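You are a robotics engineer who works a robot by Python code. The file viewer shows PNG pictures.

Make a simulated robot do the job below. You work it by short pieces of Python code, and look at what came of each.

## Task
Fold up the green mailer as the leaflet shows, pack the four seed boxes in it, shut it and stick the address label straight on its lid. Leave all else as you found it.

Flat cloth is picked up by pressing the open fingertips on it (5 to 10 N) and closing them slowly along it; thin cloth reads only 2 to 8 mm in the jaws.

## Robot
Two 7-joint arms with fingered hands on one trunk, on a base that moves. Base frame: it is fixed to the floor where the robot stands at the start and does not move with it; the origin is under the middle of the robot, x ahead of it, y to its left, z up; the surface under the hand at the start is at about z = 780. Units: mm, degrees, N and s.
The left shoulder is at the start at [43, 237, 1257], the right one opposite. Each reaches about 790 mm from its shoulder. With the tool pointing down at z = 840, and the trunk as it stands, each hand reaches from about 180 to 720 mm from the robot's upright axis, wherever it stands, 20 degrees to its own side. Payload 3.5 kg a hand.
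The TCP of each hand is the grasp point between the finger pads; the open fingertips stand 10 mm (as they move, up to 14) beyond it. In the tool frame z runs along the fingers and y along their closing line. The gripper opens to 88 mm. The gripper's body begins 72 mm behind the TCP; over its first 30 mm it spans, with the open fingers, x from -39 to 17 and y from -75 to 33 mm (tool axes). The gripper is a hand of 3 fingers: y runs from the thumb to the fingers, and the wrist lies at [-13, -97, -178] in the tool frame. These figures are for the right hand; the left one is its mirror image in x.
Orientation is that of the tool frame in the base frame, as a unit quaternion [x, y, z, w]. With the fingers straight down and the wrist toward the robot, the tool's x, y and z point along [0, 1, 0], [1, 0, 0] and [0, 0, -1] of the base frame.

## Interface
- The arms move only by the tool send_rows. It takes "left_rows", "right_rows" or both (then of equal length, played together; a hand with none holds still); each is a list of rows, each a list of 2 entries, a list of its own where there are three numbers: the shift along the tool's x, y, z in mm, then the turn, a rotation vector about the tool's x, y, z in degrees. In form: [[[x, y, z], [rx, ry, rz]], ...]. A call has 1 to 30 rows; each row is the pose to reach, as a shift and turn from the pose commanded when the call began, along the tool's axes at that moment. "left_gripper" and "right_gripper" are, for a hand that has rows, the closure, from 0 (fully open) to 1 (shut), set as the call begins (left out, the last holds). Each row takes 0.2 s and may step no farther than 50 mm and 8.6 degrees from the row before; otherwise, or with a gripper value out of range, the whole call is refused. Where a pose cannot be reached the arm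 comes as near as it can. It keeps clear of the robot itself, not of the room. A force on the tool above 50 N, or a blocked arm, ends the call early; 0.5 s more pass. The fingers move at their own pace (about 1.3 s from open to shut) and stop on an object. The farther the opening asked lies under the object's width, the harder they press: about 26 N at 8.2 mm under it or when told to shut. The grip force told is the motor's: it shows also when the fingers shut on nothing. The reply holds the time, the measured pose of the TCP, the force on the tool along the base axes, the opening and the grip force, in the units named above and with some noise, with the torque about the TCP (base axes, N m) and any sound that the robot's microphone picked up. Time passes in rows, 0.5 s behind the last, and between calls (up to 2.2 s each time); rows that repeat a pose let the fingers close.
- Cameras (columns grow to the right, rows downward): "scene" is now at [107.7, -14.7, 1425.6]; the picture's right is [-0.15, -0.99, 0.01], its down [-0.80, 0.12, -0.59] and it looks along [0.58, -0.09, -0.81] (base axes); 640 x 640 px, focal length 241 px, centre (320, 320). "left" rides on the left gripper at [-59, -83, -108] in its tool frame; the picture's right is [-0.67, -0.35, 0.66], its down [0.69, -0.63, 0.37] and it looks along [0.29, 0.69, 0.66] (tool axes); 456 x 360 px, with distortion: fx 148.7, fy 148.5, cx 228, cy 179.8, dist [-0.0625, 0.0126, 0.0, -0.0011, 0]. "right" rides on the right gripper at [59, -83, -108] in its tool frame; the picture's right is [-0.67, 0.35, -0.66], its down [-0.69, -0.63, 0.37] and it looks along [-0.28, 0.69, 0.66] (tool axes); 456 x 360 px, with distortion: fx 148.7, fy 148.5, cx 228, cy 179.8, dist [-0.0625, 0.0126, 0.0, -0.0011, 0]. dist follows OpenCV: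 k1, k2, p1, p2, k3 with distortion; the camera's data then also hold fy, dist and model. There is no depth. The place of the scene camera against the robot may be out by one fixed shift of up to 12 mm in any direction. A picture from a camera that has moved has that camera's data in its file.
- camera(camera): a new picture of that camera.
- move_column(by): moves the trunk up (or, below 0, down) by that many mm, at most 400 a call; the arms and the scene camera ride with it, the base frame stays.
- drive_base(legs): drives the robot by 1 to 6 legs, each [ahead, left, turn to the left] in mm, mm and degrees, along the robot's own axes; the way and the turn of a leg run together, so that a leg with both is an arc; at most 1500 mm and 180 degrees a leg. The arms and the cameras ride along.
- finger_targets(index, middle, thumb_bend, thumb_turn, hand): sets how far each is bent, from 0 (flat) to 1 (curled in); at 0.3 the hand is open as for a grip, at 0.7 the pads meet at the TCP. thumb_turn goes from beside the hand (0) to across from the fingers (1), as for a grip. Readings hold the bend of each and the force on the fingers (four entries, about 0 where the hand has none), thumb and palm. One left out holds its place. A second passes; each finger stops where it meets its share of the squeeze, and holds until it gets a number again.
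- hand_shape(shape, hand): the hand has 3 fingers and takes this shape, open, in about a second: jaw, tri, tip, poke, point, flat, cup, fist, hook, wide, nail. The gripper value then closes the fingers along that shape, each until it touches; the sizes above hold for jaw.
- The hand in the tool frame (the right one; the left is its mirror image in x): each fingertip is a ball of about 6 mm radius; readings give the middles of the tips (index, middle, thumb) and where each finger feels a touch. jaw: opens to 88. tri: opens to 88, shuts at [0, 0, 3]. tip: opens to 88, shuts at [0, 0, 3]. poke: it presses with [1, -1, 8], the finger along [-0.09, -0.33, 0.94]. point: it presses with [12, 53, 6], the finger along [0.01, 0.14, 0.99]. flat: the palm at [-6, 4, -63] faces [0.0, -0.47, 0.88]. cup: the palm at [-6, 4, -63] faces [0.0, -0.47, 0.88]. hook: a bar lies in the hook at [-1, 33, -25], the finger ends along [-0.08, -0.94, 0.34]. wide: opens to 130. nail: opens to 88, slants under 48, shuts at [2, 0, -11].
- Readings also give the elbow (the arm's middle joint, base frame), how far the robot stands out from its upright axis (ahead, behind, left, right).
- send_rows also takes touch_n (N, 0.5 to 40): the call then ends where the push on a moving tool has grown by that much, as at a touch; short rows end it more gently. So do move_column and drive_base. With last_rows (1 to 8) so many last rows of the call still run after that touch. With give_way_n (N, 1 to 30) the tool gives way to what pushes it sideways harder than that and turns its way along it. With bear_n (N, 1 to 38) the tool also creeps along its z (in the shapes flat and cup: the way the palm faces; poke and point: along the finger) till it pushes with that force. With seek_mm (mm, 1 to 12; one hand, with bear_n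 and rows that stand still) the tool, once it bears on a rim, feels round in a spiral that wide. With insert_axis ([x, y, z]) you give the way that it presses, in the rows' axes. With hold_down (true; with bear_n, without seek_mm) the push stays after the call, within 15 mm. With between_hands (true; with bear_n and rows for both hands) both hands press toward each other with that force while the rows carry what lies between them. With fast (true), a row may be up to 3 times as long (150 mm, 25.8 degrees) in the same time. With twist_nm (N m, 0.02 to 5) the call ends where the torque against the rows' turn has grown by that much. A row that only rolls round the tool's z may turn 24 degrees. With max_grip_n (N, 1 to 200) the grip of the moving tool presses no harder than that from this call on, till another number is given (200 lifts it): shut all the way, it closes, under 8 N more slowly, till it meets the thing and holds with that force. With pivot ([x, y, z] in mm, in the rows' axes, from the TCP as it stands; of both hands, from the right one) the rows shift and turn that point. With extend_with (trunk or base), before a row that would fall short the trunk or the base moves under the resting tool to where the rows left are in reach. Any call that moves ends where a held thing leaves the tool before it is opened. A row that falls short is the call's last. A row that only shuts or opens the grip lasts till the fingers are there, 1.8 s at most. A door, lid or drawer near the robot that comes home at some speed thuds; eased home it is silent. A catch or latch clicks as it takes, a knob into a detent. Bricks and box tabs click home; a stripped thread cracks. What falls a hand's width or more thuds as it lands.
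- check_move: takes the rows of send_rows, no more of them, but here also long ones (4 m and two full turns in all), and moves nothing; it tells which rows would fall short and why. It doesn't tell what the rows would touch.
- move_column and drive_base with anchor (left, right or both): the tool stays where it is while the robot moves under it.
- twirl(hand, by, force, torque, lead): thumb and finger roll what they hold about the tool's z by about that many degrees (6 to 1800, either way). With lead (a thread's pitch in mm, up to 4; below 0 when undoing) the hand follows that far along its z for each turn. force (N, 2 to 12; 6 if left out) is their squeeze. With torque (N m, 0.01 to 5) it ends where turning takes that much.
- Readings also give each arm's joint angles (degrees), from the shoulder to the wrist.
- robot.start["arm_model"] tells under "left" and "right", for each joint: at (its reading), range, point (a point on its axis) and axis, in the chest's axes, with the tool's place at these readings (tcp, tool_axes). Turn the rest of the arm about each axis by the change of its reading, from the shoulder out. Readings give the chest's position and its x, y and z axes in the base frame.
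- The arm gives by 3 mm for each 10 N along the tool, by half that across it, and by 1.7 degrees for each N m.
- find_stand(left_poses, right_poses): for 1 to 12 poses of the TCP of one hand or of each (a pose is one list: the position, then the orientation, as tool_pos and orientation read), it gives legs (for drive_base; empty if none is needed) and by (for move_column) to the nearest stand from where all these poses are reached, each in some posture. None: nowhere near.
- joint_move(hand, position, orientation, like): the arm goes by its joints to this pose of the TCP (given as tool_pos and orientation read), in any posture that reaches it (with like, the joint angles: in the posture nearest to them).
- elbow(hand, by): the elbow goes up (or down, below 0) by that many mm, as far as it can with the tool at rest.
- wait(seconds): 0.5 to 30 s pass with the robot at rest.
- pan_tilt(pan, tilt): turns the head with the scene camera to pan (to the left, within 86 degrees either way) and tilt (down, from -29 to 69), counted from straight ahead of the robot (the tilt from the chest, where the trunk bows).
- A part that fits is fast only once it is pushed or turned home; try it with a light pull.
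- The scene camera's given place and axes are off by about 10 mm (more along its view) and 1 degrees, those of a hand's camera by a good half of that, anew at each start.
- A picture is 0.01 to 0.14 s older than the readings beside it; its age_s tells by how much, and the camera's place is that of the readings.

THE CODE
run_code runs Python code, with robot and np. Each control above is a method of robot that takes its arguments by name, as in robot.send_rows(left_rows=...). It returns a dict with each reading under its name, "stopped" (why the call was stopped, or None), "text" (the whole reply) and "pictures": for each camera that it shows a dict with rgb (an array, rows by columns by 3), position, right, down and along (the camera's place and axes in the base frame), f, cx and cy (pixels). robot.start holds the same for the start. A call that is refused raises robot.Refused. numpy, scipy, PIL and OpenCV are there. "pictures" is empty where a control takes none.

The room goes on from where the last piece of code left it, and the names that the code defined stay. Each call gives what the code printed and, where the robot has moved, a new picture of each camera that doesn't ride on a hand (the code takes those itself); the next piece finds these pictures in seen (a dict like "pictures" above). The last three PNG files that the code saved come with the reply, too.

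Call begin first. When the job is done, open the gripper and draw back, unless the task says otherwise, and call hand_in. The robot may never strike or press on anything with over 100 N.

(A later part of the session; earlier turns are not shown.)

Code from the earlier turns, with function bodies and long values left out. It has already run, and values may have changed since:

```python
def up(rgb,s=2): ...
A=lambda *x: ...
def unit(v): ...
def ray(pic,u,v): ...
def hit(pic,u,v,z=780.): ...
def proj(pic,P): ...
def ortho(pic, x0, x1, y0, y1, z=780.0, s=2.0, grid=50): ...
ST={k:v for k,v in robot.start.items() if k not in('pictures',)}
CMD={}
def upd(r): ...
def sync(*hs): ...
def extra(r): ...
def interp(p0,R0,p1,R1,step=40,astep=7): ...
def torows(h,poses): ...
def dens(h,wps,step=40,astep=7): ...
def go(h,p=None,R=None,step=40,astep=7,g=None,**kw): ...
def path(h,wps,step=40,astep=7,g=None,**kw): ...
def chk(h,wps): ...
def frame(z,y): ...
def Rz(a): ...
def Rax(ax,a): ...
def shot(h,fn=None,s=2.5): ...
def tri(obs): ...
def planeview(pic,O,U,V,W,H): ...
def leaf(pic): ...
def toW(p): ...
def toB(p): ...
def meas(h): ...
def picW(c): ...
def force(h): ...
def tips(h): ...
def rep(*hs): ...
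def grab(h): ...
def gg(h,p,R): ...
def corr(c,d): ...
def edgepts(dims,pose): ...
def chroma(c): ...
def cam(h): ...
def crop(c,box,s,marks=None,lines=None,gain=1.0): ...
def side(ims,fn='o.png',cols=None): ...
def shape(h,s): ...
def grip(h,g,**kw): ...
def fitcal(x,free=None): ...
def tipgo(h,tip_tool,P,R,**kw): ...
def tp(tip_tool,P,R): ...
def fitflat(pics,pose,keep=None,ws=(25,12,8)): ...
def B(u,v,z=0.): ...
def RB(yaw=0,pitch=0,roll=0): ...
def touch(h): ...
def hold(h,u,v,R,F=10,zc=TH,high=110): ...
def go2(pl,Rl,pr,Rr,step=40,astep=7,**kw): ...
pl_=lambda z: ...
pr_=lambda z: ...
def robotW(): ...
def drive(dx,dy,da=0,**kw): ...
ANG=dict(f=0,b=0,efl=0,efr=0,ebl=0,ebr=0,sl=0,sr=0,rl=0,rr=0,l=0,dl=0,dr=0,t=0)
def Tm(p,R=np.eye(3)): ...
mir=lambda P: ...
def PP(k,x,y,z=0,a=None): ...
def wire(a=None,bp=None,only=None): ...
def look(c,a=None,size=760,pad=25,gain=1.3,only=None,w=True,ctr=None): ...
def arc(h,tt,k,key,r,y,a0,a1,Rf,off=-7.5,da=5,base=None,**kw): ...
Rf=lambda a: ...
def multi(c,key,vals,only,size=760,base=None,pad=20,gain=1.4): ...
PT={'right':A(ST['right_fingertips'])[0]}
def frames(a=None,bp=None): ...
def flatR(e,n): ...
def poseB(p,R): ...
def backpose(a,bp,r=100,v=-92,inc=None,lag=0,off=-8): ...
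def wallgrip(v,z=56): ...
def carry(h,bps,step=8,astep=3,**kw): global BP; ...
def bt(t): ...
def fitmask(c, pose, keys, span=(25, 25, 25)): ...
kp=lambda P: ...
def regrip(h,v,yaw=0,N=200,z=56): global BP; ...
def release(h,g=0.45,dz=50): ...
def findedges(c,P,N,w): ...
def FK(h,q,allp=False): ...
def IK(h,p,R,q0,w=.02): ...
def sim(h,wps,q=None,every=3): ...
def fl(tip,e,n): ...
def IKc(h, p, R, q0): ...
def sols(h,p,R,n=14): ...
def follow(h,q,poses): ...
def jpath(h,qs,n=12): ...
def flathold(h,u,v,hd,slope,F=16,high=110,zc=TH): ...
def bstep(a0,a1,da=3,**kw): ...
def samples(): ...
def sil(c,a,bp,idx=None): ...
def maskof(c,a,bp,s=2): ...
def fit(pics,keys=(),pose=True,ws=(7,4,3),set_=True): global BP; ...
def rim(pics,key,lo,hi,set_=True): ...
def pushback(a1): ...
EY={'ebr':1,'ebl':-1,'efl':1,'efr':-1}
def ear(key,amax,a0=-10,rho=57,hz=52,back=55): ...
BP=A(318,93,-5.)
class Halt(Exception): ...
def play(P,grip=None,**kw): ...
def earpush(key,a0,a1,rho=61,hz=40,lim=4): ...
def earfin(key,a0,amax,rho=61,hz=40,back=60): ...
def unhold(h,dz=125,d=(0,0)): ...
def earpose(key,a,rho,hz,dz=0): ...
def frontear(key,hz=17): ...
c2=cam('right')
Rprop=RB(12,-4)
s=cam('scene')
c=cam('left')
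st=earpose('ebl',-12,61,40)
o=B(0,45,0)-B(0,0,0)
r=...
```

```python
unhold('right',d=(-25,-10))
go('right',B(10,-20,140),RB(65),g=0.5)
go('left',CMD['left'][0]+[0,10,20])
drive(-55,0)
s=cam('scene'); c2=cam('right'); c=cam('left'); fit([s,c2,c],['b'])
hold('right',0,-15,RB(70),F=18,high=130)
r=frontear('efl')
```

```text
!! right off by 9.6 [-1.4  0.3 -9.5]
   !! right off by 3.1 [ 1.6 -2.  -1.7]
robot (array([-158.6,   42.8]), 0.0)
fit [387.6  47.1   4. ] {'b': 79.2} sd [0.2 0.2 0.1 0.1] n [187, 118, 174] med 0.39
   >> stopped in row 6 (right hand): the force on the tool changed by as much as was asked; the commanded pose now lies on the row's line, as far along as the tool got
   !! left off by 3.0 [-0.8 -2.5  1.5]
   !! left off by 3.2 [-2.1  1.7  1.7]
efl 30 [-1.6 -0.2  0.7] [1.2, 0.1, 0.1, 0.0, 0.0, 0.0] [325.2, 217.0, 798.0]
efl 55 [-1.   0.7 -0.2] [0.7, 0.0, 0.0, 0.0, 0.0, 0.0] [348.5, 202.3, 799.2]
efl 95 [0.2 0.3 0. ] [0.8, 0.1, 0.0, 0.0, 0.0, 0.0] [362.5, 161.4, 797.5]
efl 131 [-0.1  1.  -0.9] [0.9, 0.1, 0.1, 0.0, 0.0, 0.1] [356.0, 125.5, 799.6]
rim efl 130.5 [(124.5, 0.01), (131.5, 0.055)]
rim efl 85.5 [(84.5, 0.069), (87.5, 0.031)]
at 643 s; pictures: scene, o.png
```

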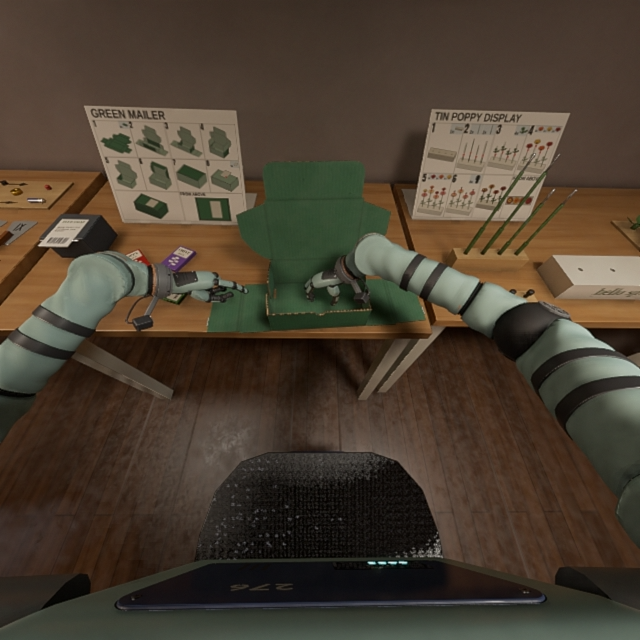

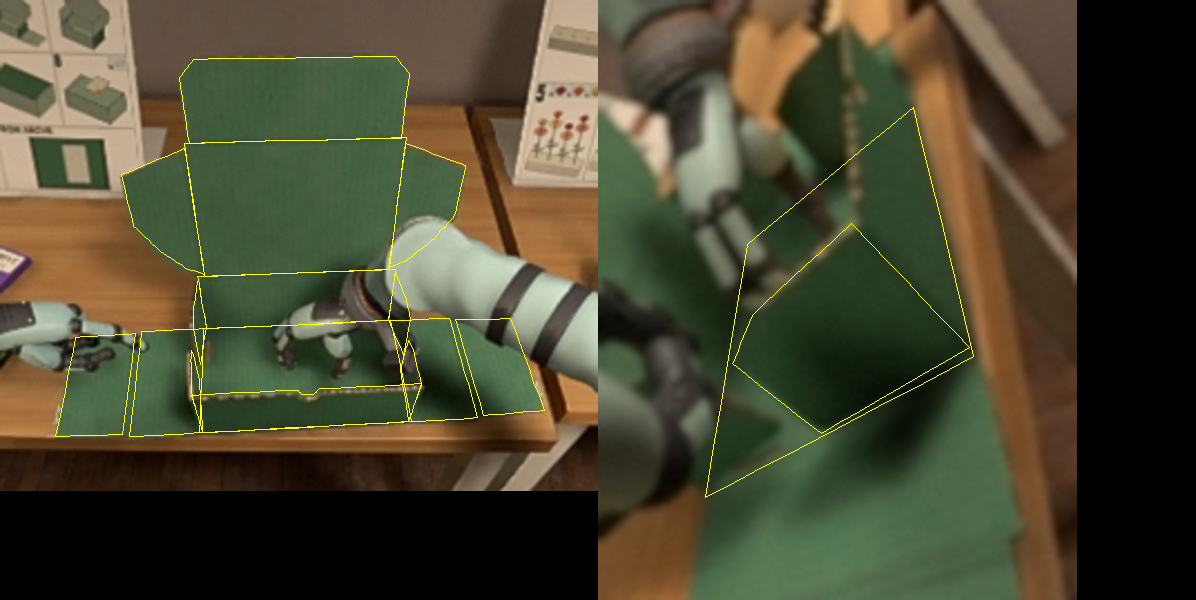

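```python
unhold('right')
go('right',B(-75,-32,135),RB(0),g=0.45)
shape('left','jaw'); 
go('left',[300,290,930],RB(-35),g=1.0,max_grip_n=5)
s=cam('scene'); c2=cam('right'); c=cam('left'); fit([s,c2,c],['b']); rim([s,c,c2],'f',80,100)
regrip('right',-32,z=58)
b0=BP.copy(); b1=A(343,47,-0.5)
carry('right',[b0+(b1-b0)*t for t in np.linspace(0,1,10)[1:]])
release('right',dz=70)
go('right',[290,-170,930],RB(30))
drive(-45,0)
s=cam('scene'); c2=cam('right'); c=cam('left'); fit([s,c2,c],['b'],ws=(10,6,3)); rim([s,c,c2],'f',80,100)
for k in('efl','efr','ebl','ebr'): rim([s,c,c2],k,70,105)
side([look(s,size=700),look(c2,size=700)])
```

```text
!! right off by 7.9 [ 0.4 -0.7 -7.9]
fit [386.7  47.3   4. ] {'b': 79.3} sd [0.1 0.2 0.1 0.1] n [174, 128, 171] med 0.42
rim f 88.0 [(87.0, 0.067), (88.0, 0.059), (88.5, 0.059)]
   !! right off by 3.1 [-0.4 -3.1  0.3]
robot (array([-206.4,   40.3]), 0.0)
fit [342.2  42.   -3.8] {'b': 80.5} sd [0.2 0.2 0.1 0.1] n [125, 142, 145] med 0.45
rim f 87.0 [(85.5, 0.072), (87.5, 0.062), (87.5, 0.073)]
rim efl 85.5 [(86.0, 0.068), (85.0, 0.059), (86.0, 0.029)]
rim efr 90.0 [(90.0, 0.055), (89.0, 0.014), (90.0, 0.036)]
rim ebl 85.5 [(84.0, 0.06), (70.0, 0.038), (82.5, 0.047)]
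rim ebr 87.5 [(83.5, 0.045), (87.5, 0.036), (88.5, 0.046)]
at 667 s; pictures: scene, o.png
```

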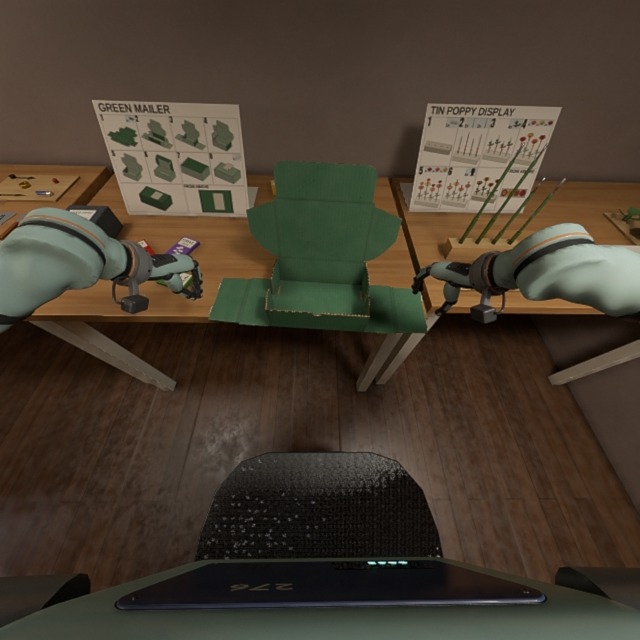

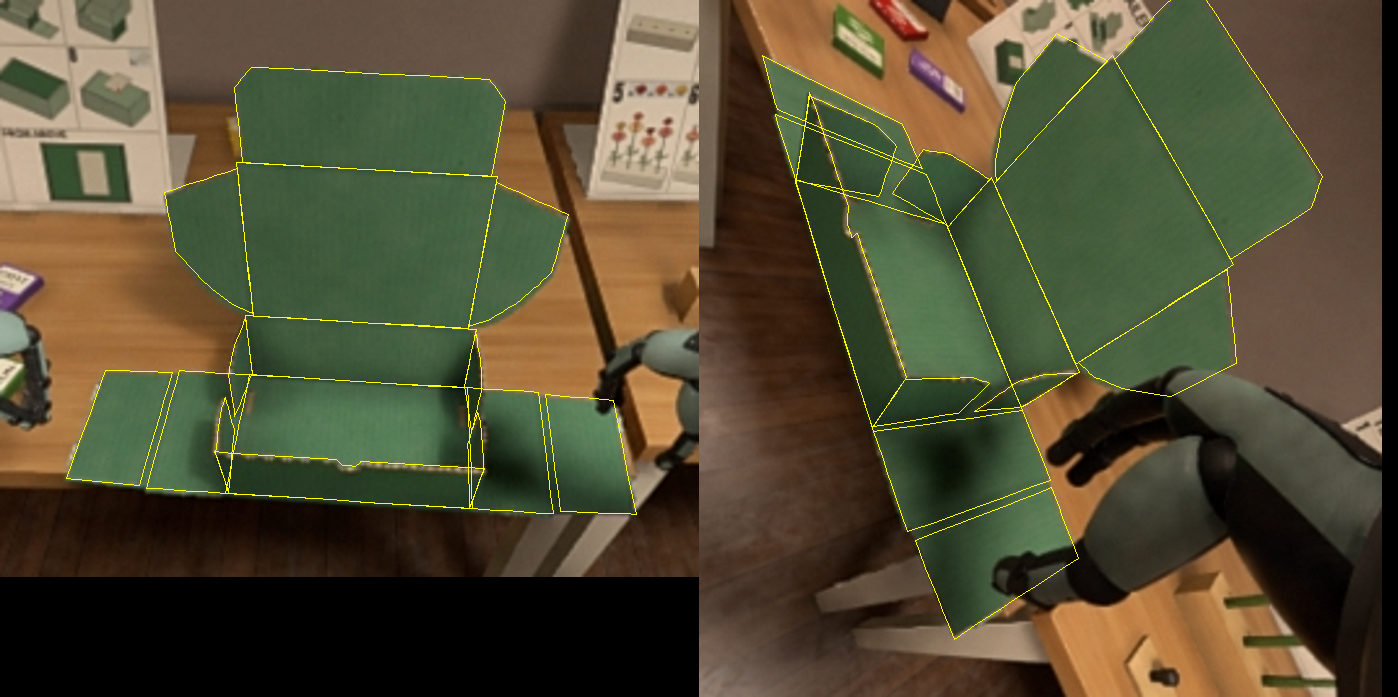

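```python
go('left',B(0,40,140),RB(-68),g=0.5)
hold('left',5,22,RB(-70),F=18,high=125)
shape('right','nail'); grip('right',0.55); upd(robot.wait(seconds=.5))
TN={'right':A(ST['right_fingertips'])[2]}; TN['left']=TN['right']*[-1,1,1]; print(TN)
def sidepose(k,a,uu=-64,r=62,dz=0):
    h='right' if k=='r' else 'left'; sg=1 if k=='r' else -1
    P=PP('s'+k,r,sg*uu,-9,{'s'+k:a})+[0,0,dz]
    roll=max(0,a-18)*.68
    return tp(TN[h],P,Rax(B(1,0,0)-B(0,0,0),-sg*roll)@RB(sg*8,30))
print(PP('sr',62,-64,-9),PP('sl',62,64,-9),B(-64,-183,-6))
W=[sidepose('r',-5,-100,dz=70),sidepose('r',-5,-100),sidepose('r',-5)]+[sidepose('r',a) for a in range(5,89,10)]
r=chk('right',W)
```

```text
>> stopped in row 6 (left hand): the force on the tool changed by as much as was asked; the commanded pose now lies on the row's line, as far along as the tool got
{'right': array([  0.5, -26.3, -10. ]), 'left': array([ -0.5, -26.3, -10. ])}
[ 266.28941458 -136.40049311  774.3       ] [290.44921122 228.80123776 774.3       ] [ 266.28941458 -136.40049311  774.3       ]
every row is in reach
right fingertips at the last pose, as now bent (base frame): [[312.0, -546.0, 858.0], [275.0, -544.0, 876.0], [265.0, -563.0, 845.0]]
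at 678 s; pictures: scene
```

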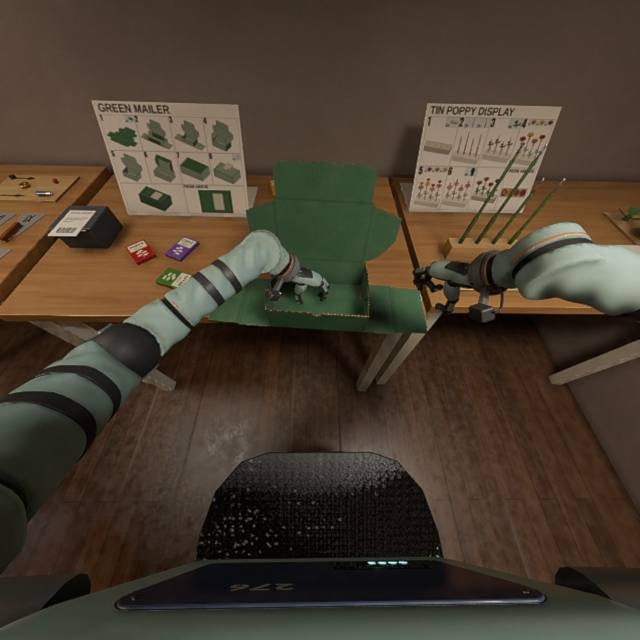

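```python
def sidein(k):
    h='right' if k=='r' else 'left'
    path(h,[sidepose(k,-3.5,-102,dz=80)],step=30)
    path(h,[sidepose(k,-3.5,-102,dz=20)],step=20); sync(h)
    return path(h,[sidepose(k,-3.5,-102),sidepose(k,-3.5)],step=6,touch_n=2.5)
def sidelift(k,a0,a1,lim=7):
    h='right' if k=='r' else 'left'; o='left' if k=='r' else 'right'
    r=path(h,[sidepose(k,a) for a in np.linspace(a0,a1,int(np.ceil(abs(a1-a0)/4))+1)[1:]],touch_n=lim)
    print(k,a1,force(h).round(1),ST[h+'_finger forces'],touch(h)[2] and touch(h)[2][1],force(o).round(1)); return r
r=sidein('r')
if not r.get('bad'): r=sidelift('r',-3.5,25)
if not r.get('bad'): r=sidelift('r',25,60)
ANG['sr']=55
s=cam('scene'); c=cam('left'); fit([s,c],['b','sr'],ws=(10,6,3))
side([look(s,size=700),look(c,size=700,only=['sr','rr','efr','ebr','base'])])
```

```text
r 25 [-1.7 -0.7 -3.5] [0.1, 0.1, 0.0, 0.0, 3.8, 0.0] [266.4, -130.9, 807.0] [-1.2 -0.7 17.8]
r 60 [ 0.  -0.5 -2.1] [0.1, 0.0, 0.0, 0.0, 2.3, 0.1] [267.8, -104.4, 835.4] [ 0.  -0.3 17.1]
fit [341.2  40.8  -3.5] {'b': 80.6, 'sr': 62.6} sd [0.5 0.5 0.1 0.2 0.2] n [91, 29] med 0.4
at 689 s; pictures: scene, o.png
```

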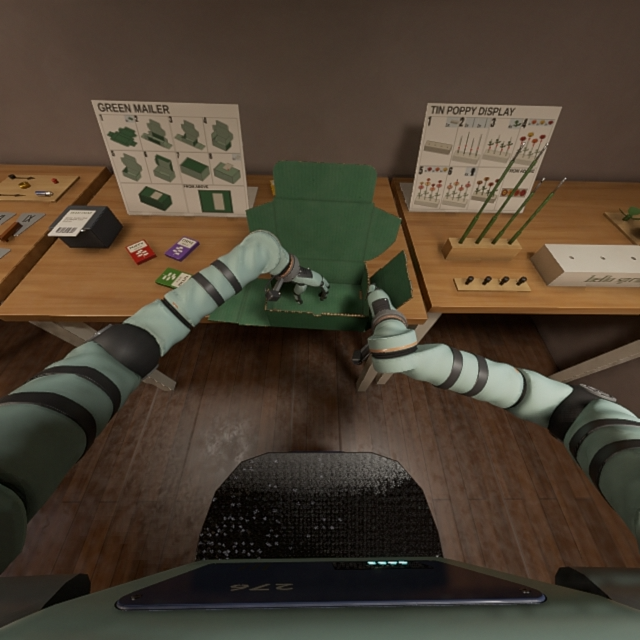

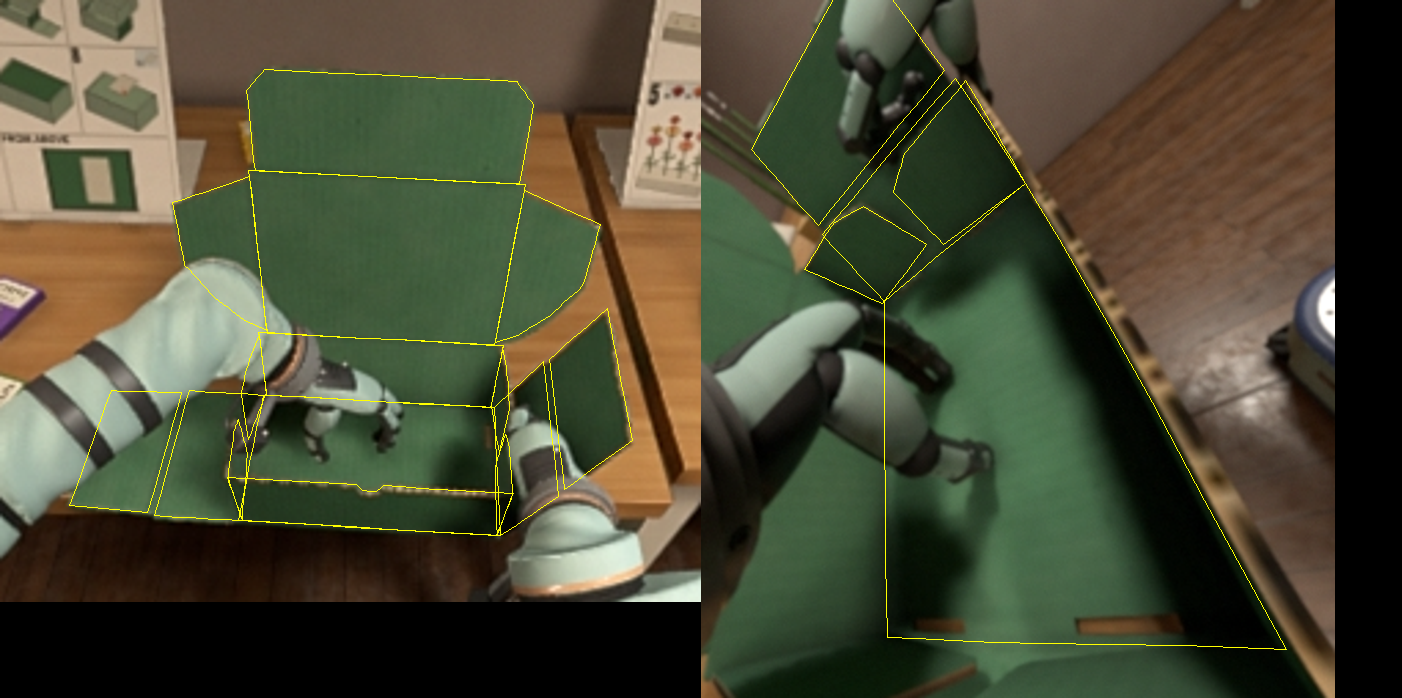

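```python
def sideout(k,a0,back=48):
    h='right' if k=='r' else 'left'
    path(h,[sidepose(k,a) for a in np.linspace(a0,back,9)[1:]]); sync(h)
    print(ST[h+'_finger forces'])
    r=path(h,[sidepose(k,back,-150)],step=8,touch_n=2.5)
    return r
r=sidelift('r',60,83,lim=3)
r=sideout('r',83)
go('right',[230,-190,900],RB(25,10))
ANG['sr']=50
s=cam('scene'); c=cam('left'); c2=cam('right'); fit([s,c,c2],['b','sr'],ws=(10,6,3))
look(s,size=600).save('o.png')
```

```text
r 83 [-0.5 -1.6 -2.6] [0.0, 0.9, 0.0, 0.1, 3.1, 0.1] [270.7, -84.4, 842.1] [ 0.8 -2.  16.7]
[0.0, 0.0, 0.1, 0.0, 0.2, 0.0]
fit [341.7  42.5  -3.8] {'b': 80.5, 'sr': 48.6} sd [0.3 0.4 0.1 0.1 0.2] n [102, 38, 105] med 0.49
at 698 s; pictures: scene, o.png
```

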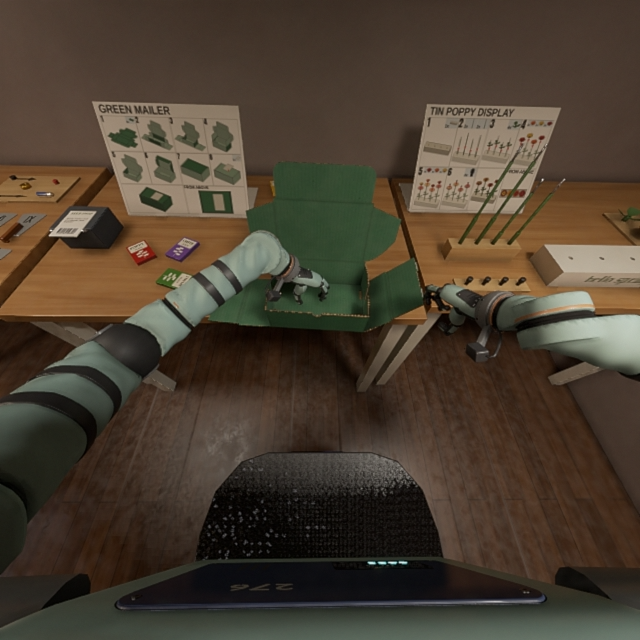

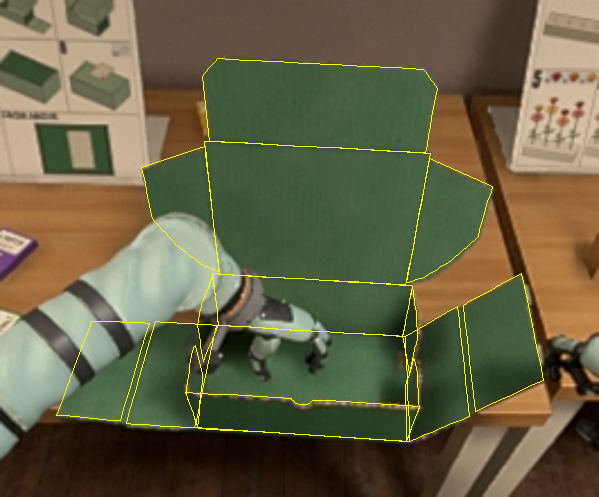

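```python
unhold('left')
go('left',B(-75,32,135),RB(0),g=0.45)
regrip('left',32,z=58)
b0=BP.copy(); b1=A(345,45,3.5)
carry('left',[b0+(b1-b0)*t for t in np.linspace(0,1,8)[1:]])
release('left',dz=70)
go('left',[240,270,900],RB(-25,10))
shape('right','jaw')
go('right',[230,-170,970],RB(35,0),g=0.5)
shape('left','nail'); grip('left',0.55)
s=cam('scene'); c=cam('left'); c2=cam('right'); fit([s,c,c2],['b','sr'],ws=(10,6,3)); rim([s,c,c2],'f',80,100)
print(PP('sl',62,64,-9),ST['left_fingertips'])
go('right',B(0,-25,160),RB(62))
hold('right',5,-15,RB(62),F=18,high=125)
W=[sidepose('l',-3.5,-100,dz=70),sidepose('l',-3.5,-100),sidepose('l',-3.5)]+[sidepose('l',a) for a in range(5,89,10)]
r=chk('left',W)
```

```text
!! left off by 7.8 [-1.6  1.6 -7.5]
   !! left off by 3.4 [-3.3  0.5  0.1]
fit [337.7  35.6  -1.5] {'b': 82.1, 'sr': 44.3} sd [0.2 0.3 0.1 0.1 0.4] n [118, 100, 124] med 0.36
rim f 88.5 [(87.0, 0.073), (88.5, 0.06), (89.5, 0.068)]
[278.62593796 220.27177329 774.3       ] [[-0.7, 26.5, -11.0], [8.3, -3.4, -39.8], [-0.7, -26.8, -11.2]]
   >> stopped in row 7 (right hand): the force on the tool changed by as much as was asked; the commanded pose now lies on the row's line, as far along as the tool got
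every row is in reach
left fingertips at the last pose, as now bent (base frame): [[331.0, -331.0, 858.0], [294.0, -325.0, 876.0], [288.0, -305.0, 845.0]]
at 730 s; pictures: scene
```

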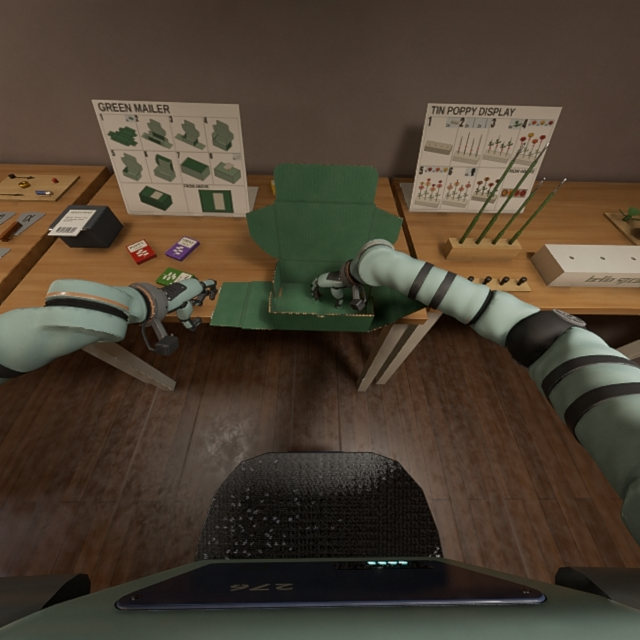

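```python
s=cam('scene'); c=cam('left'); fit([s,c],['b'])
r=sidein('l')
if not r.get('bad'): r=sidelift('l',-3.5,25)
if not r.get('bad'): r=sidelift('l',25,60)
if not r.get('bad'): r=sidelift('l',60,83,lim=3)
if not r.get('bad'):
    r=sideout('l',83)
    go('left',[220,280,900],RB(-25,10))
ANG['sl']=48
s=cam('scene'); c=cam('left'); c2=cam('right'); fit([s,c,c2],['b','sl','sr'],ws=(10,6,3))
side([look(s,size=700),look(c,size=700)])
```

```text
fit [337.4  35.4  -1.3] {'b': 81.8} sd [0.3 0.4 0.1 0.1] n [102, 87] med 0.36
   !! left off by 3.6 [ 2.4  1.1 -2.4]
l 25 [-1.5  0.3 -2.9] [0.0, 0.1, 0.1, 0.1, 3.4, 0.1] [266.2, 224.3, 808.2] [-1.  -3.4 18.6]
   !! left off by 3.3 [ 2.4  2.  -0.9]
l 60 [ 0.9  1.5 -1.3] [0.1, 0.0, 0.0, 0.0, 2.3, 0.0] [277.0, 191.2, 834.3] [ 1.6 -0.7 21. ]
   !! left off by 4.2 [ 2.1 -0.3 -3.6]
l 83 [ 0.5  2.  -1.5] [0.1, 1.1, 0.0, 0.0, 3.5, 0.0] [276.2, 166.4, 839.5] [-0.4 -1.2 18.2]
[0.0, 0.0, 0.1, 0.1, 0.1, 0.0]
fit [336.4  35.2  -1.6] {'b': 81.0, 'sl': 49.4, 'sr': 29.3} sd [0.2 0.3 0.1 0.1 0.2 1.2] n [98, 117, 46] med 0.42
at 749 s; pictures: scene, o.png
```

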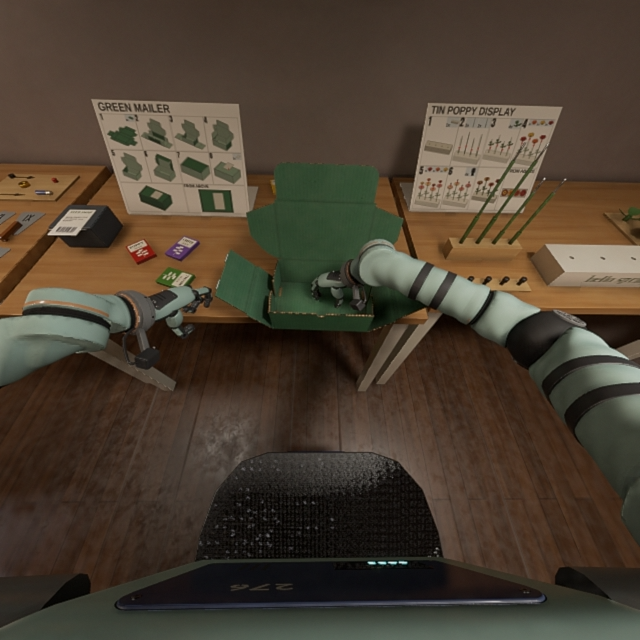

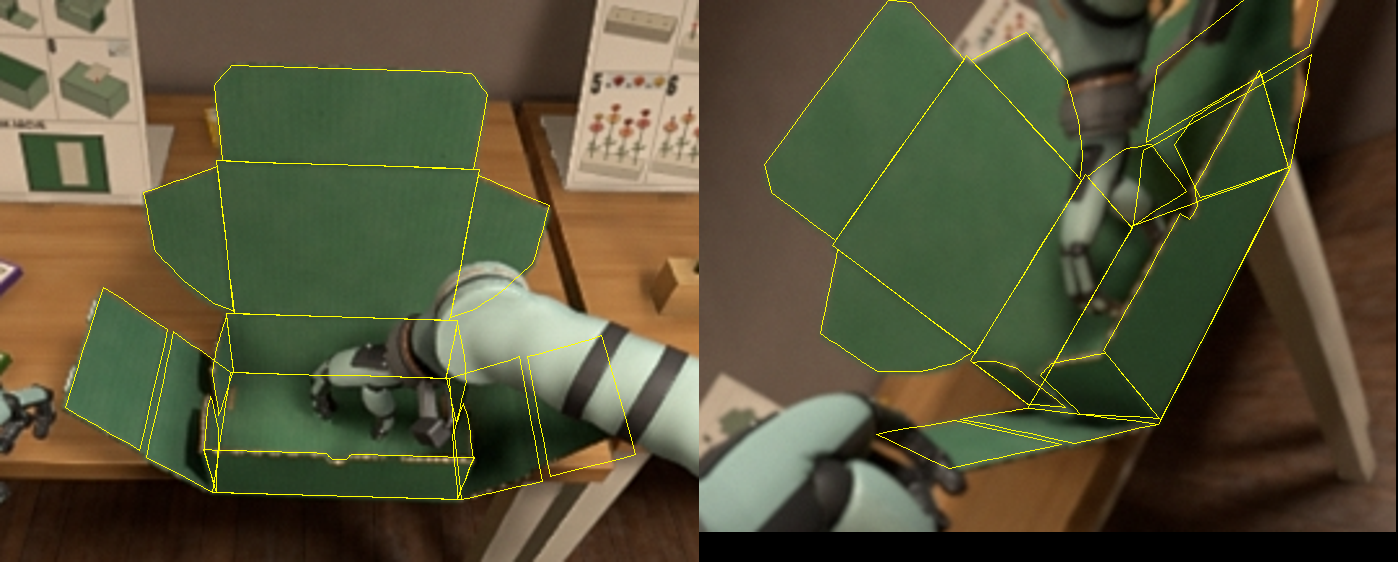

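```python
ANG['sr']=47
unhold('right',dz=135)
go('right',B(-75,-32,140),RB(0),g=0.45)
regrip('right',-32,z=58)
b0=BP.copy(); b1=A(392,45,1)
carry('right',[b0+(b1-b0)*t for t in np.linspace(0,1,10)[1:]])
release('right',dz=85)
shape('left','jaw')
go('left',[230,300,960],RB(-45,10))
drive(60,0)
s=cam('scene'); c=cam('left'); c2=cam('right'); fit([s,c,c2],['b','sl','sr'],ws=(12,7,4,3)); rim([s,c,c2],'f',80,100)
side([look(s,size=700),look(c2,size=700)])
```

```text
!! right off by 9.8 [-0.9 -2.5 -9.4]
robot (array([-139.5,   40.3]), 0.1)
fit [389.2  39.8  -2. ] {'b': 81.9, 'sl': 47.5, 'sr': 43.0} sd [0.1 0.3 0.1 0.1 0.2 0.4] n [163, 180, 88] med 0.38
rim f 89.5 [(88.5, 0.07), (90.0, 0.056), (89.5, 0.057)]
at 771 s; pictures: scene, o.png
```

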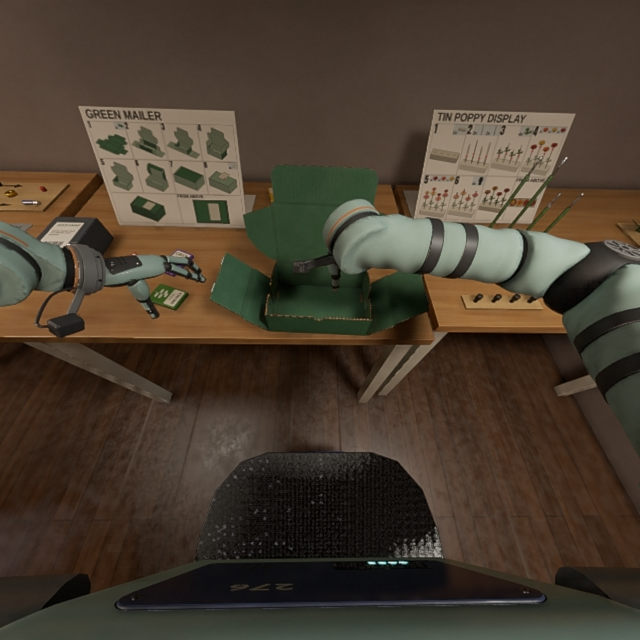

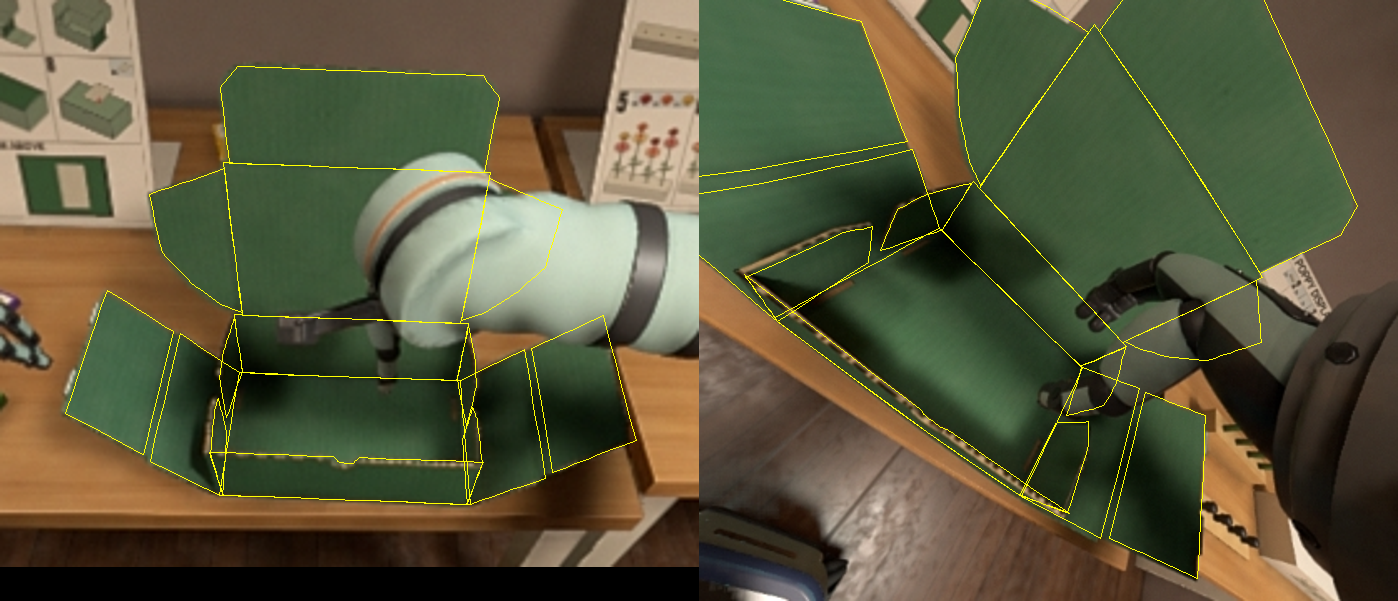

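```python
grip('right',0.6)
hold('right',8,-52,RB(8),F=20,high=130)
G0=0.26
grip('left',G0); upd(robot.wait(seconds=.5)); print(ST['left_fingertips'])
def ftip(h,g): return A(-2 if h=='right' else 2,50-44*g,3)
def rollpose(k,a,phi,pitch,g,x=48,off=-9,uu=0):
    h='right' if k=='r' else 'left'; sg=1 if k=='r' else -1
    P=PP('r'+k,x,sg*uu,off,{'s'+k:a,'r'+k:phi})
    return tp(ftip(h,g),P,RB(sg*90,pitch))
def rollrun(k,poses,lim=6,g=None):
    h='right' if k=='r' else 'left'; o='left' if k=='r' else 'right'
    r=path(h,poses,touch_n=lim,g=g,step=8,astep=4)
    print(force(h).round(1),ST[h+'_finger forces'],'gap',ST[h+'_finger_gap'],[t and (Rz(-BP[2])@(A(t[1])-B(0,0,0))).round().tolist() for t in touch(h)],'hold',force(o).round(1)); return r
def views(k,size=740):
    o='left' if k=='r' else 'right'
    s=cam('scene'); c=cam(o); side([look(s,size=size,only=['s'+k,'r'+k,'base','f']),look(c,size=size,only=['s'+k,'r'+k],pad=45)]); return s,c
st=rollpose('l',47,0,40,G0,off=-30)
r=chk('left',[(st[0]+B(0,25,50)-B(0,0,0),st[1]),st,rollpose('l',90,0,25,G0),rollpose('l',90,90,15,G0),rollpose('l',90,178,0,.9,x=32)])
```

```text
>> stopped in row 7 (right hand): the force on the tool changed by as much as was asked; the commanded pose now lies on the row's line, as far along as the tool got
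[[-5.3, 37.3, 4.1], [9.2, 39.0, 2.6], [-0.2, -38.3, 1.9]]
every row is in reach
left fingertips at the last pose, as now bent (base frame): [[393.0, -366.0, 827.0], [407.0, -369.0, 828.0], [406.0, -290.0, 829.0]]
at 780 s; pictures: scene
```

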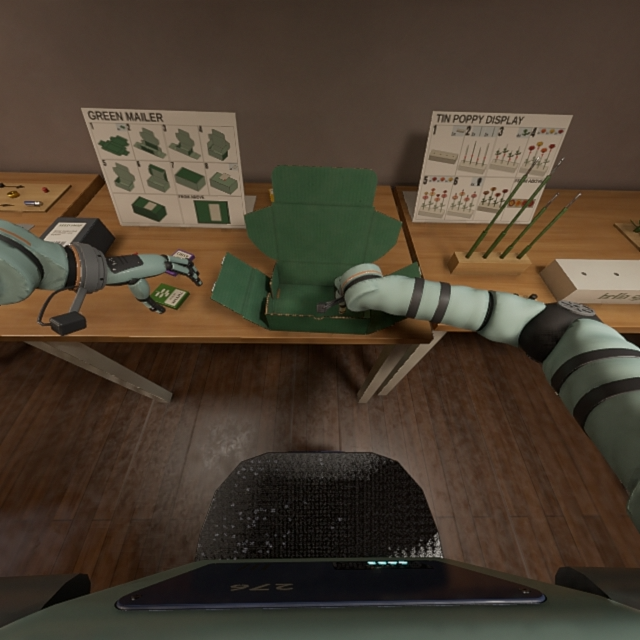

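```python
path('left',[(st[0]+B(0,30,75)-B(0,0,0),st[1])],step=30)
r=rollrun('l',[(st[0]+B(0,25,40)-B(0,0,0),st[1]),st],lim=3)
if not r.get('bad'): r=rollrun('l',[rollpose('l',a,0,40-15*(a-47)/43,G0) for a in np.linspace(47,89,10)])
ANG['sl']=89
if not r.get('bad'): r=rollrun('l',[rollpose('l',90,p,25-10*p/90,G0) for p in np.linspace(0,45,10)]); ANG.update(sl=90,rl=45)
s,c=views('l')
```

```text
[-0.7  0.2 -0.2] [0.0, 0.0, 0.1, 0.1, 0.0, 0.1] gap 64.8 [None, [12.0, 281.0, 73.0], [-8.0, 295.0, 51.0]] hold [ 0.7 -0.1 20.5]
[ 0.1  0.  -1.4] [0.0, 0.6, 0.0, 0.0, 0.0, 0.0] gap 64.9 [None, [6.0, 123.0, 149.0], None] hold [ 1.2  0.1 20.6]
[0.  2.6 1.5] [2.3, 0.1, 0.0, 0.1, 0.0, 0.0] gap 64.6 [[-11.0, 85.0, 124.0], None, None] hold [ 1.1  0.1 20.9]
at 794 s; pictures: scene, o.png
```

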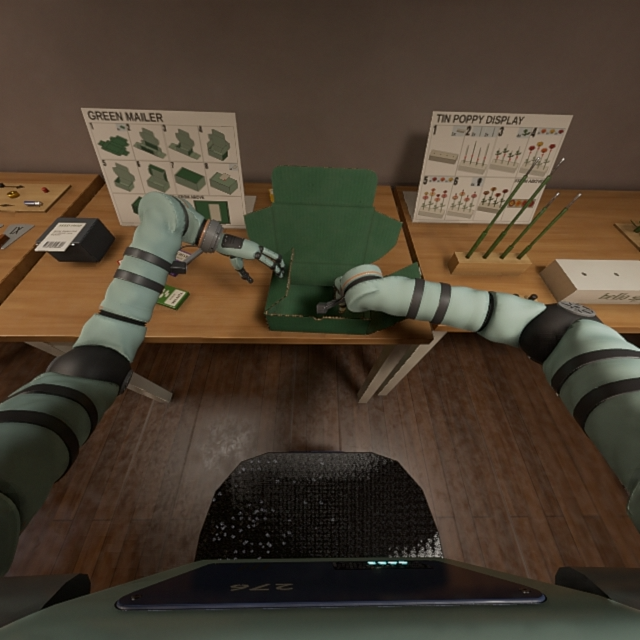

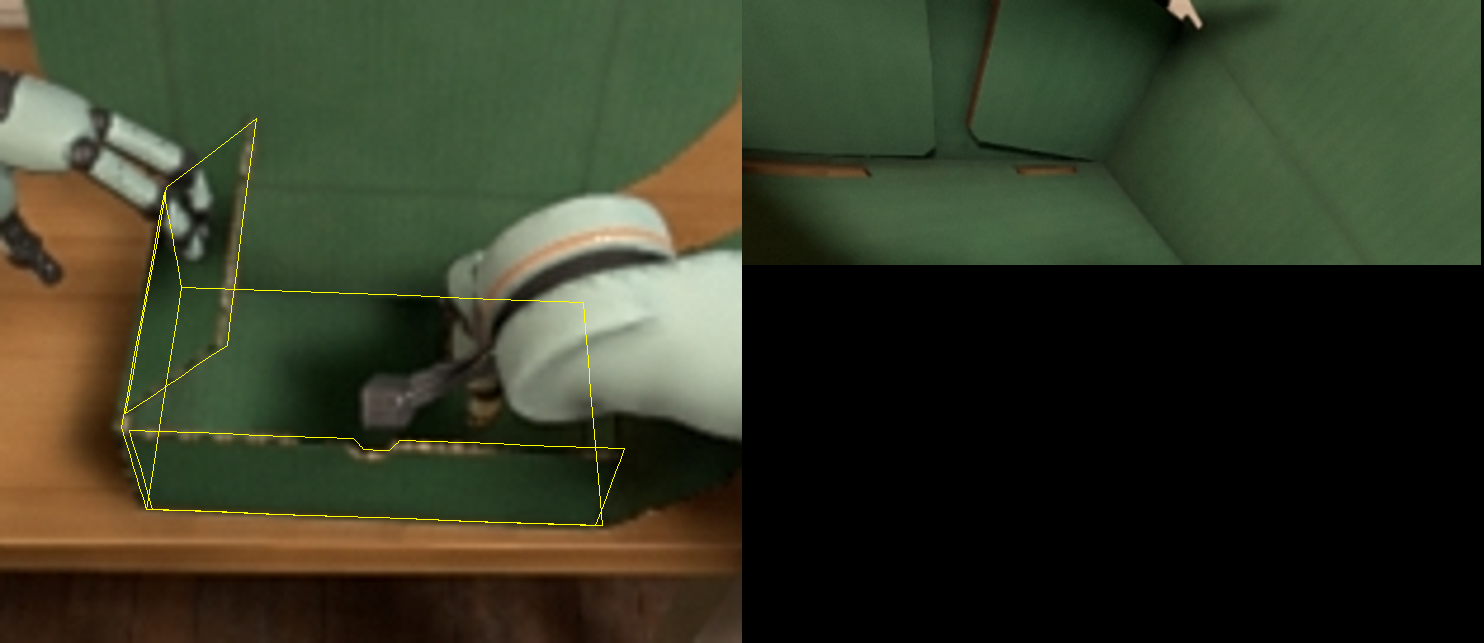

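```python
r=rollrun('l',[rollpose('l',90,p,25-10*p/90,G0) for p in np.linspace(45,90,10)[1:]]); ANG['rl']=90
def pinchstep(k,phi,vt=131.5,lim=7):
    sg=1 if k=='r' else -1
    x=np.interp(phi,[90,105,120,135,150,165,180],[48,48,45,41,36,32,30]); pitch=np.interp(phi,[90,105,180],[15,15,0])
    P=PP('r'+k,x,0,-9,{'s'+k:90,'r'+k:phi}); vf=abs((Rz(-BP[2])@(P-B(0,0,0)))[1])
    D=(vt-vf)/np.cos(np.radians(pitch)); g=float(np.clip((100-D)/88,G0,1))
    print(phi,round(g,2),end=' ')
    h='right' if k=='r' else 'left'
    r=rollrun(k,[rollpose(k,90,phi,pitch,g,x=x)],lim=lim,g=g); ANG['r'+k]=phi; return r
for phi in(98,108,118,128):
    if r.get('bad'): break
    r=pinchstep('l',phi)
s=cam('scene'); c=cam('right'); c2=cam('left')
side([look(s,size=600,only=['sl','rl','base','f']),look(c,size=600,only=['sl','rl'],pad=45),look(c2,size=600,only=['sl','rl'],pad=25)])
```

```text
[-0.3  1.2  1.1] [0.1, 2.0, 0.0, 0.1, 0.0, 0.0] gap 64.6 [None, [5.0, 65.0, 89.0], None] hold [ 1.1  0.8 21.1]
98 0.37 [-0.4 -0.3  1.8] [0.0, 1.9, 0.0, 0.0, 0.0, 0.1] gap 54.6 [None, [6.0, 64.0, 84.0], None] hold [ 1.2  0.8 19.7]
108 0.38 [-0.2 -0.9  2.6] [0.0, 2.0, 0.0, 0.0, 0.0, 0.1] gap 55.2 [None, [6.0, 64.0, 73.0], None] hold [ 0.6  0.3 20.1]
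118 0.42    !! left off by 3.2 [-1.1  2.4  1.7]
[0.9 2.9 4.5] [2.0, 1.0, 0.0, 0.1, 5.5, 0.0] gap 42.3 [[-10.0, 77.0, 66.0], [6.0, 75.0, 66.0], [-3.0, 126.0, 60.0]] hold [ 0.1  0.  19.9]
128 0.48 [-0.   0.1  2.6] [1.7, 0.4, 0.0, 0.1, 0.0, 0.1] gap 44.5 [[-9.0, 77.0, 61.0], [6.0, 72.0, 60.0], None] hold [ 1.3  0.9 19.5]
at 800 s; pictures: scene, o.png
```

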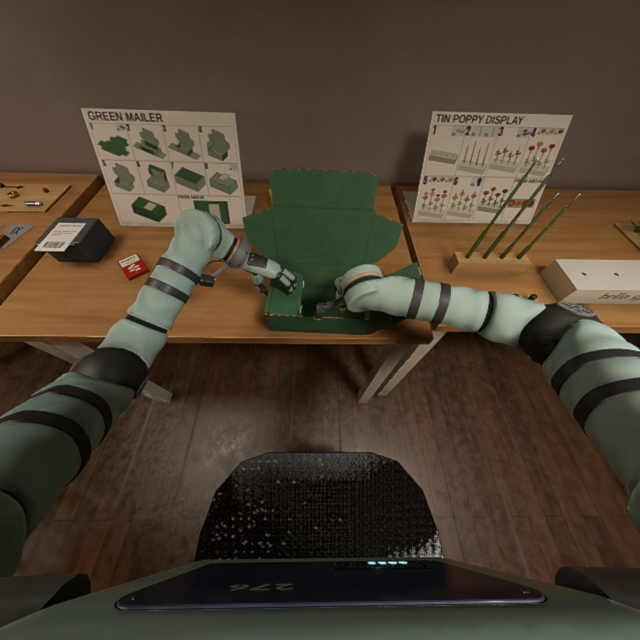

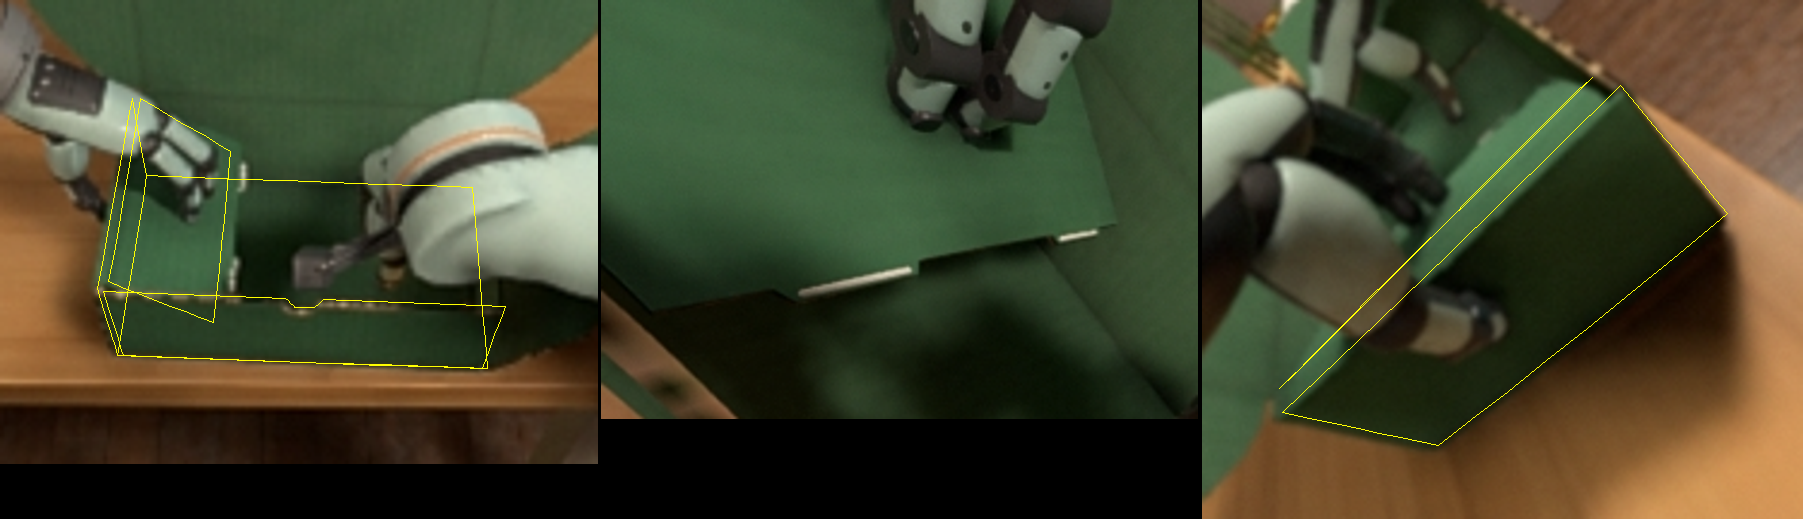

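```python
for phi in(138,148,158,168,178):
    r=pinchstep('l',phi)
    if r.get('bad'): break
s=cam('scene'); c=cam('right'); c2=cam('left')
side([look(s,size=600,only=['sl','rl','base','f']),crop(c,(0,0,260,200),3,gain=1.6)])
```

```text
138 0.55 [ 0.4 -0.1  2.1] [2.2, 0.5, 0.0, 0.1, 2.9, 0.0] gap 40.2 [[-7.0, 82.0, 57.0], [9.0, 78.0, 55.0], [-2.0, 125.0, 55.0]] hold [ 1.   1.3 20.6]
148 0.62 [-0.   0.3  1.8] [2.5, 0.7, 0.0, 0.0, 3.6, 0.0] gap 35.0 [[-7.0, 89.0, 55.0], [9.0, 85.0, 52.0], [-3.0, 126.0, 54.0]] hold [ 0.8  1.2 20.1]
158 0.69    !! left off by 3.8 [-1.5 -2.2  2.7]
[-0.7 -1.7  3. ] [2.8, 0.9, 0.0, 0.0, 2.3, 0.0] gap 33.8 [[-9.0, 91.0, 54.0], [8.0, 89.0, 52.0], [-3.0, 125.0, 55.0]] hold [ 0.9  1.6 20.2]
168 0.76 [-0.2 -3.5  0.9] [3.0, 0.9, 0.0, 0.1, 0.7, 0.0] gap 32.2 [[-9.0, 95.0, 52.0], [6.0, 94.0, 51.0], [-5.0, 126.0, 54.0]] hold [ 1.6  1.8 21.3]
178 0.82    !! left off by 3.0 [-1.5 -2.4  1.1]
[ 0.4 -3.1  1.9] [2.9, 0.7, 0.0, 0.0, 0.2, 0.0] gap 30.3 [[-9.0, 96.0, 49.0], [6.0, 96.0, 50.0], None] hold [ 0.1  0.8 20.3]
at 803 s; pictures: scene, o.png
```

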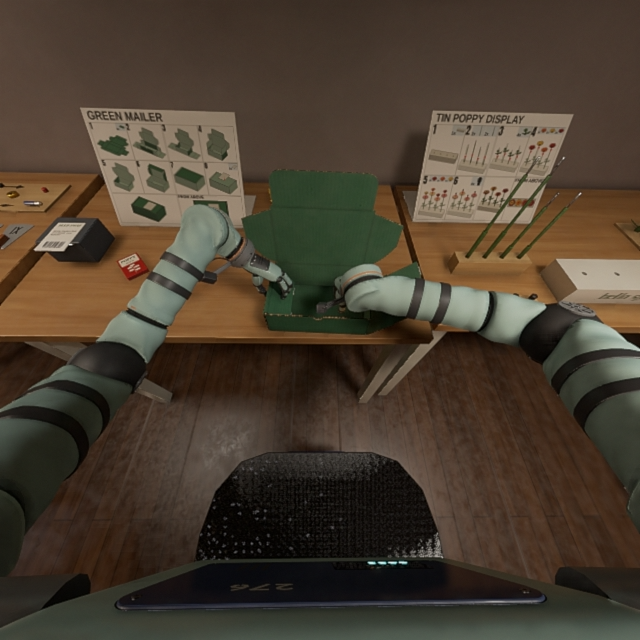

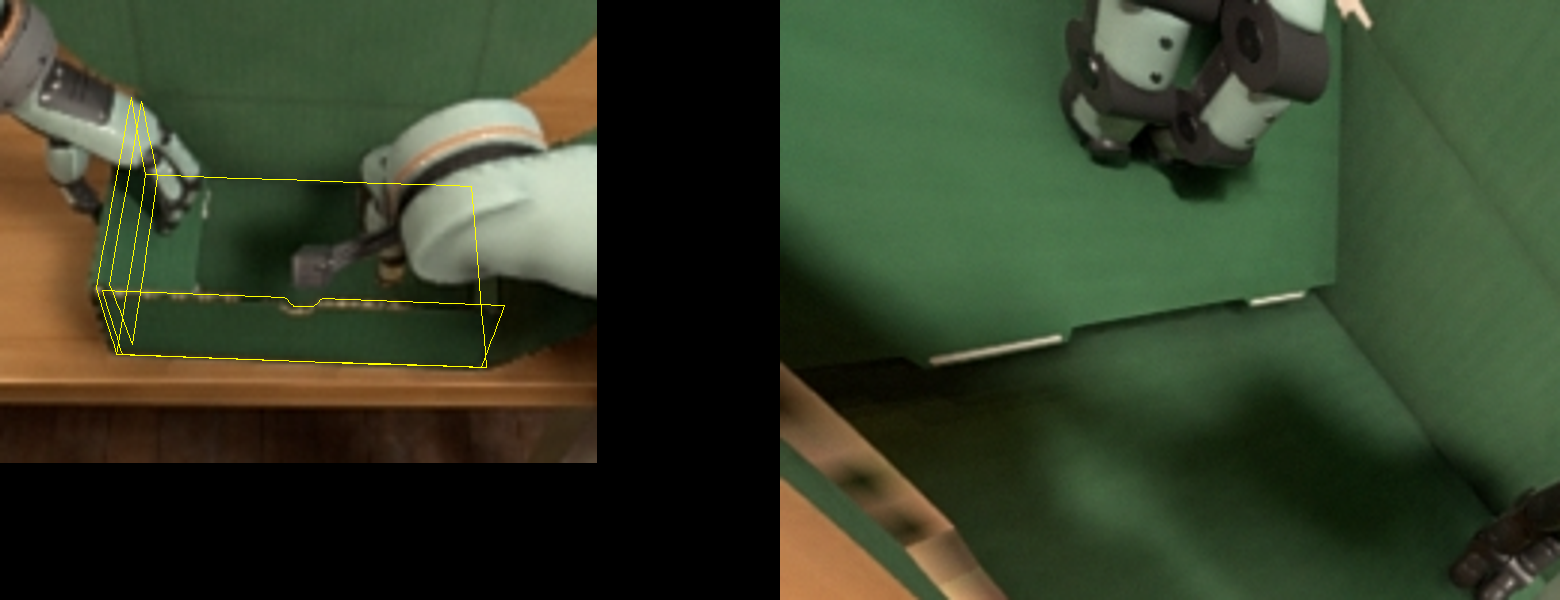

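```python
print(ST['left_grip_force'],ST['left_bend'],ST['left_fingertips'])
r=play({'left':[CMD['left']]*8},grip={'left':1.0},max_grip_n=200)
print(force('left').round(1),ST['left_finger forces'],ST['left_finger_gap'],ST['left_grip_force'],ST['left_fingertips'])
s=cam('scene'); c=cam('right')
side([look(s,size=600,only=['sl','rl','base','f']),crop(c,(0,0,260,200),3,gain=1.6)])
```

```text
5.2 [0.55, 0.54, 0.58, 1.0] [[-5.5, 21.5, 4.7], [9.1, 23.5, 3.3], [0.0, -17.1, 1.4]]
[-0.1 -3.4  0.4] [2.8, 0.7, 0.0, 0.0, 1.4, 0.0] 26.9 4.9 [[-5.2, 20.7, 4.5], [8.5, 20.5, 2.3], [-0.1, -14.9, 2.2]]
at 805 s; pictures: scene, o.png
```

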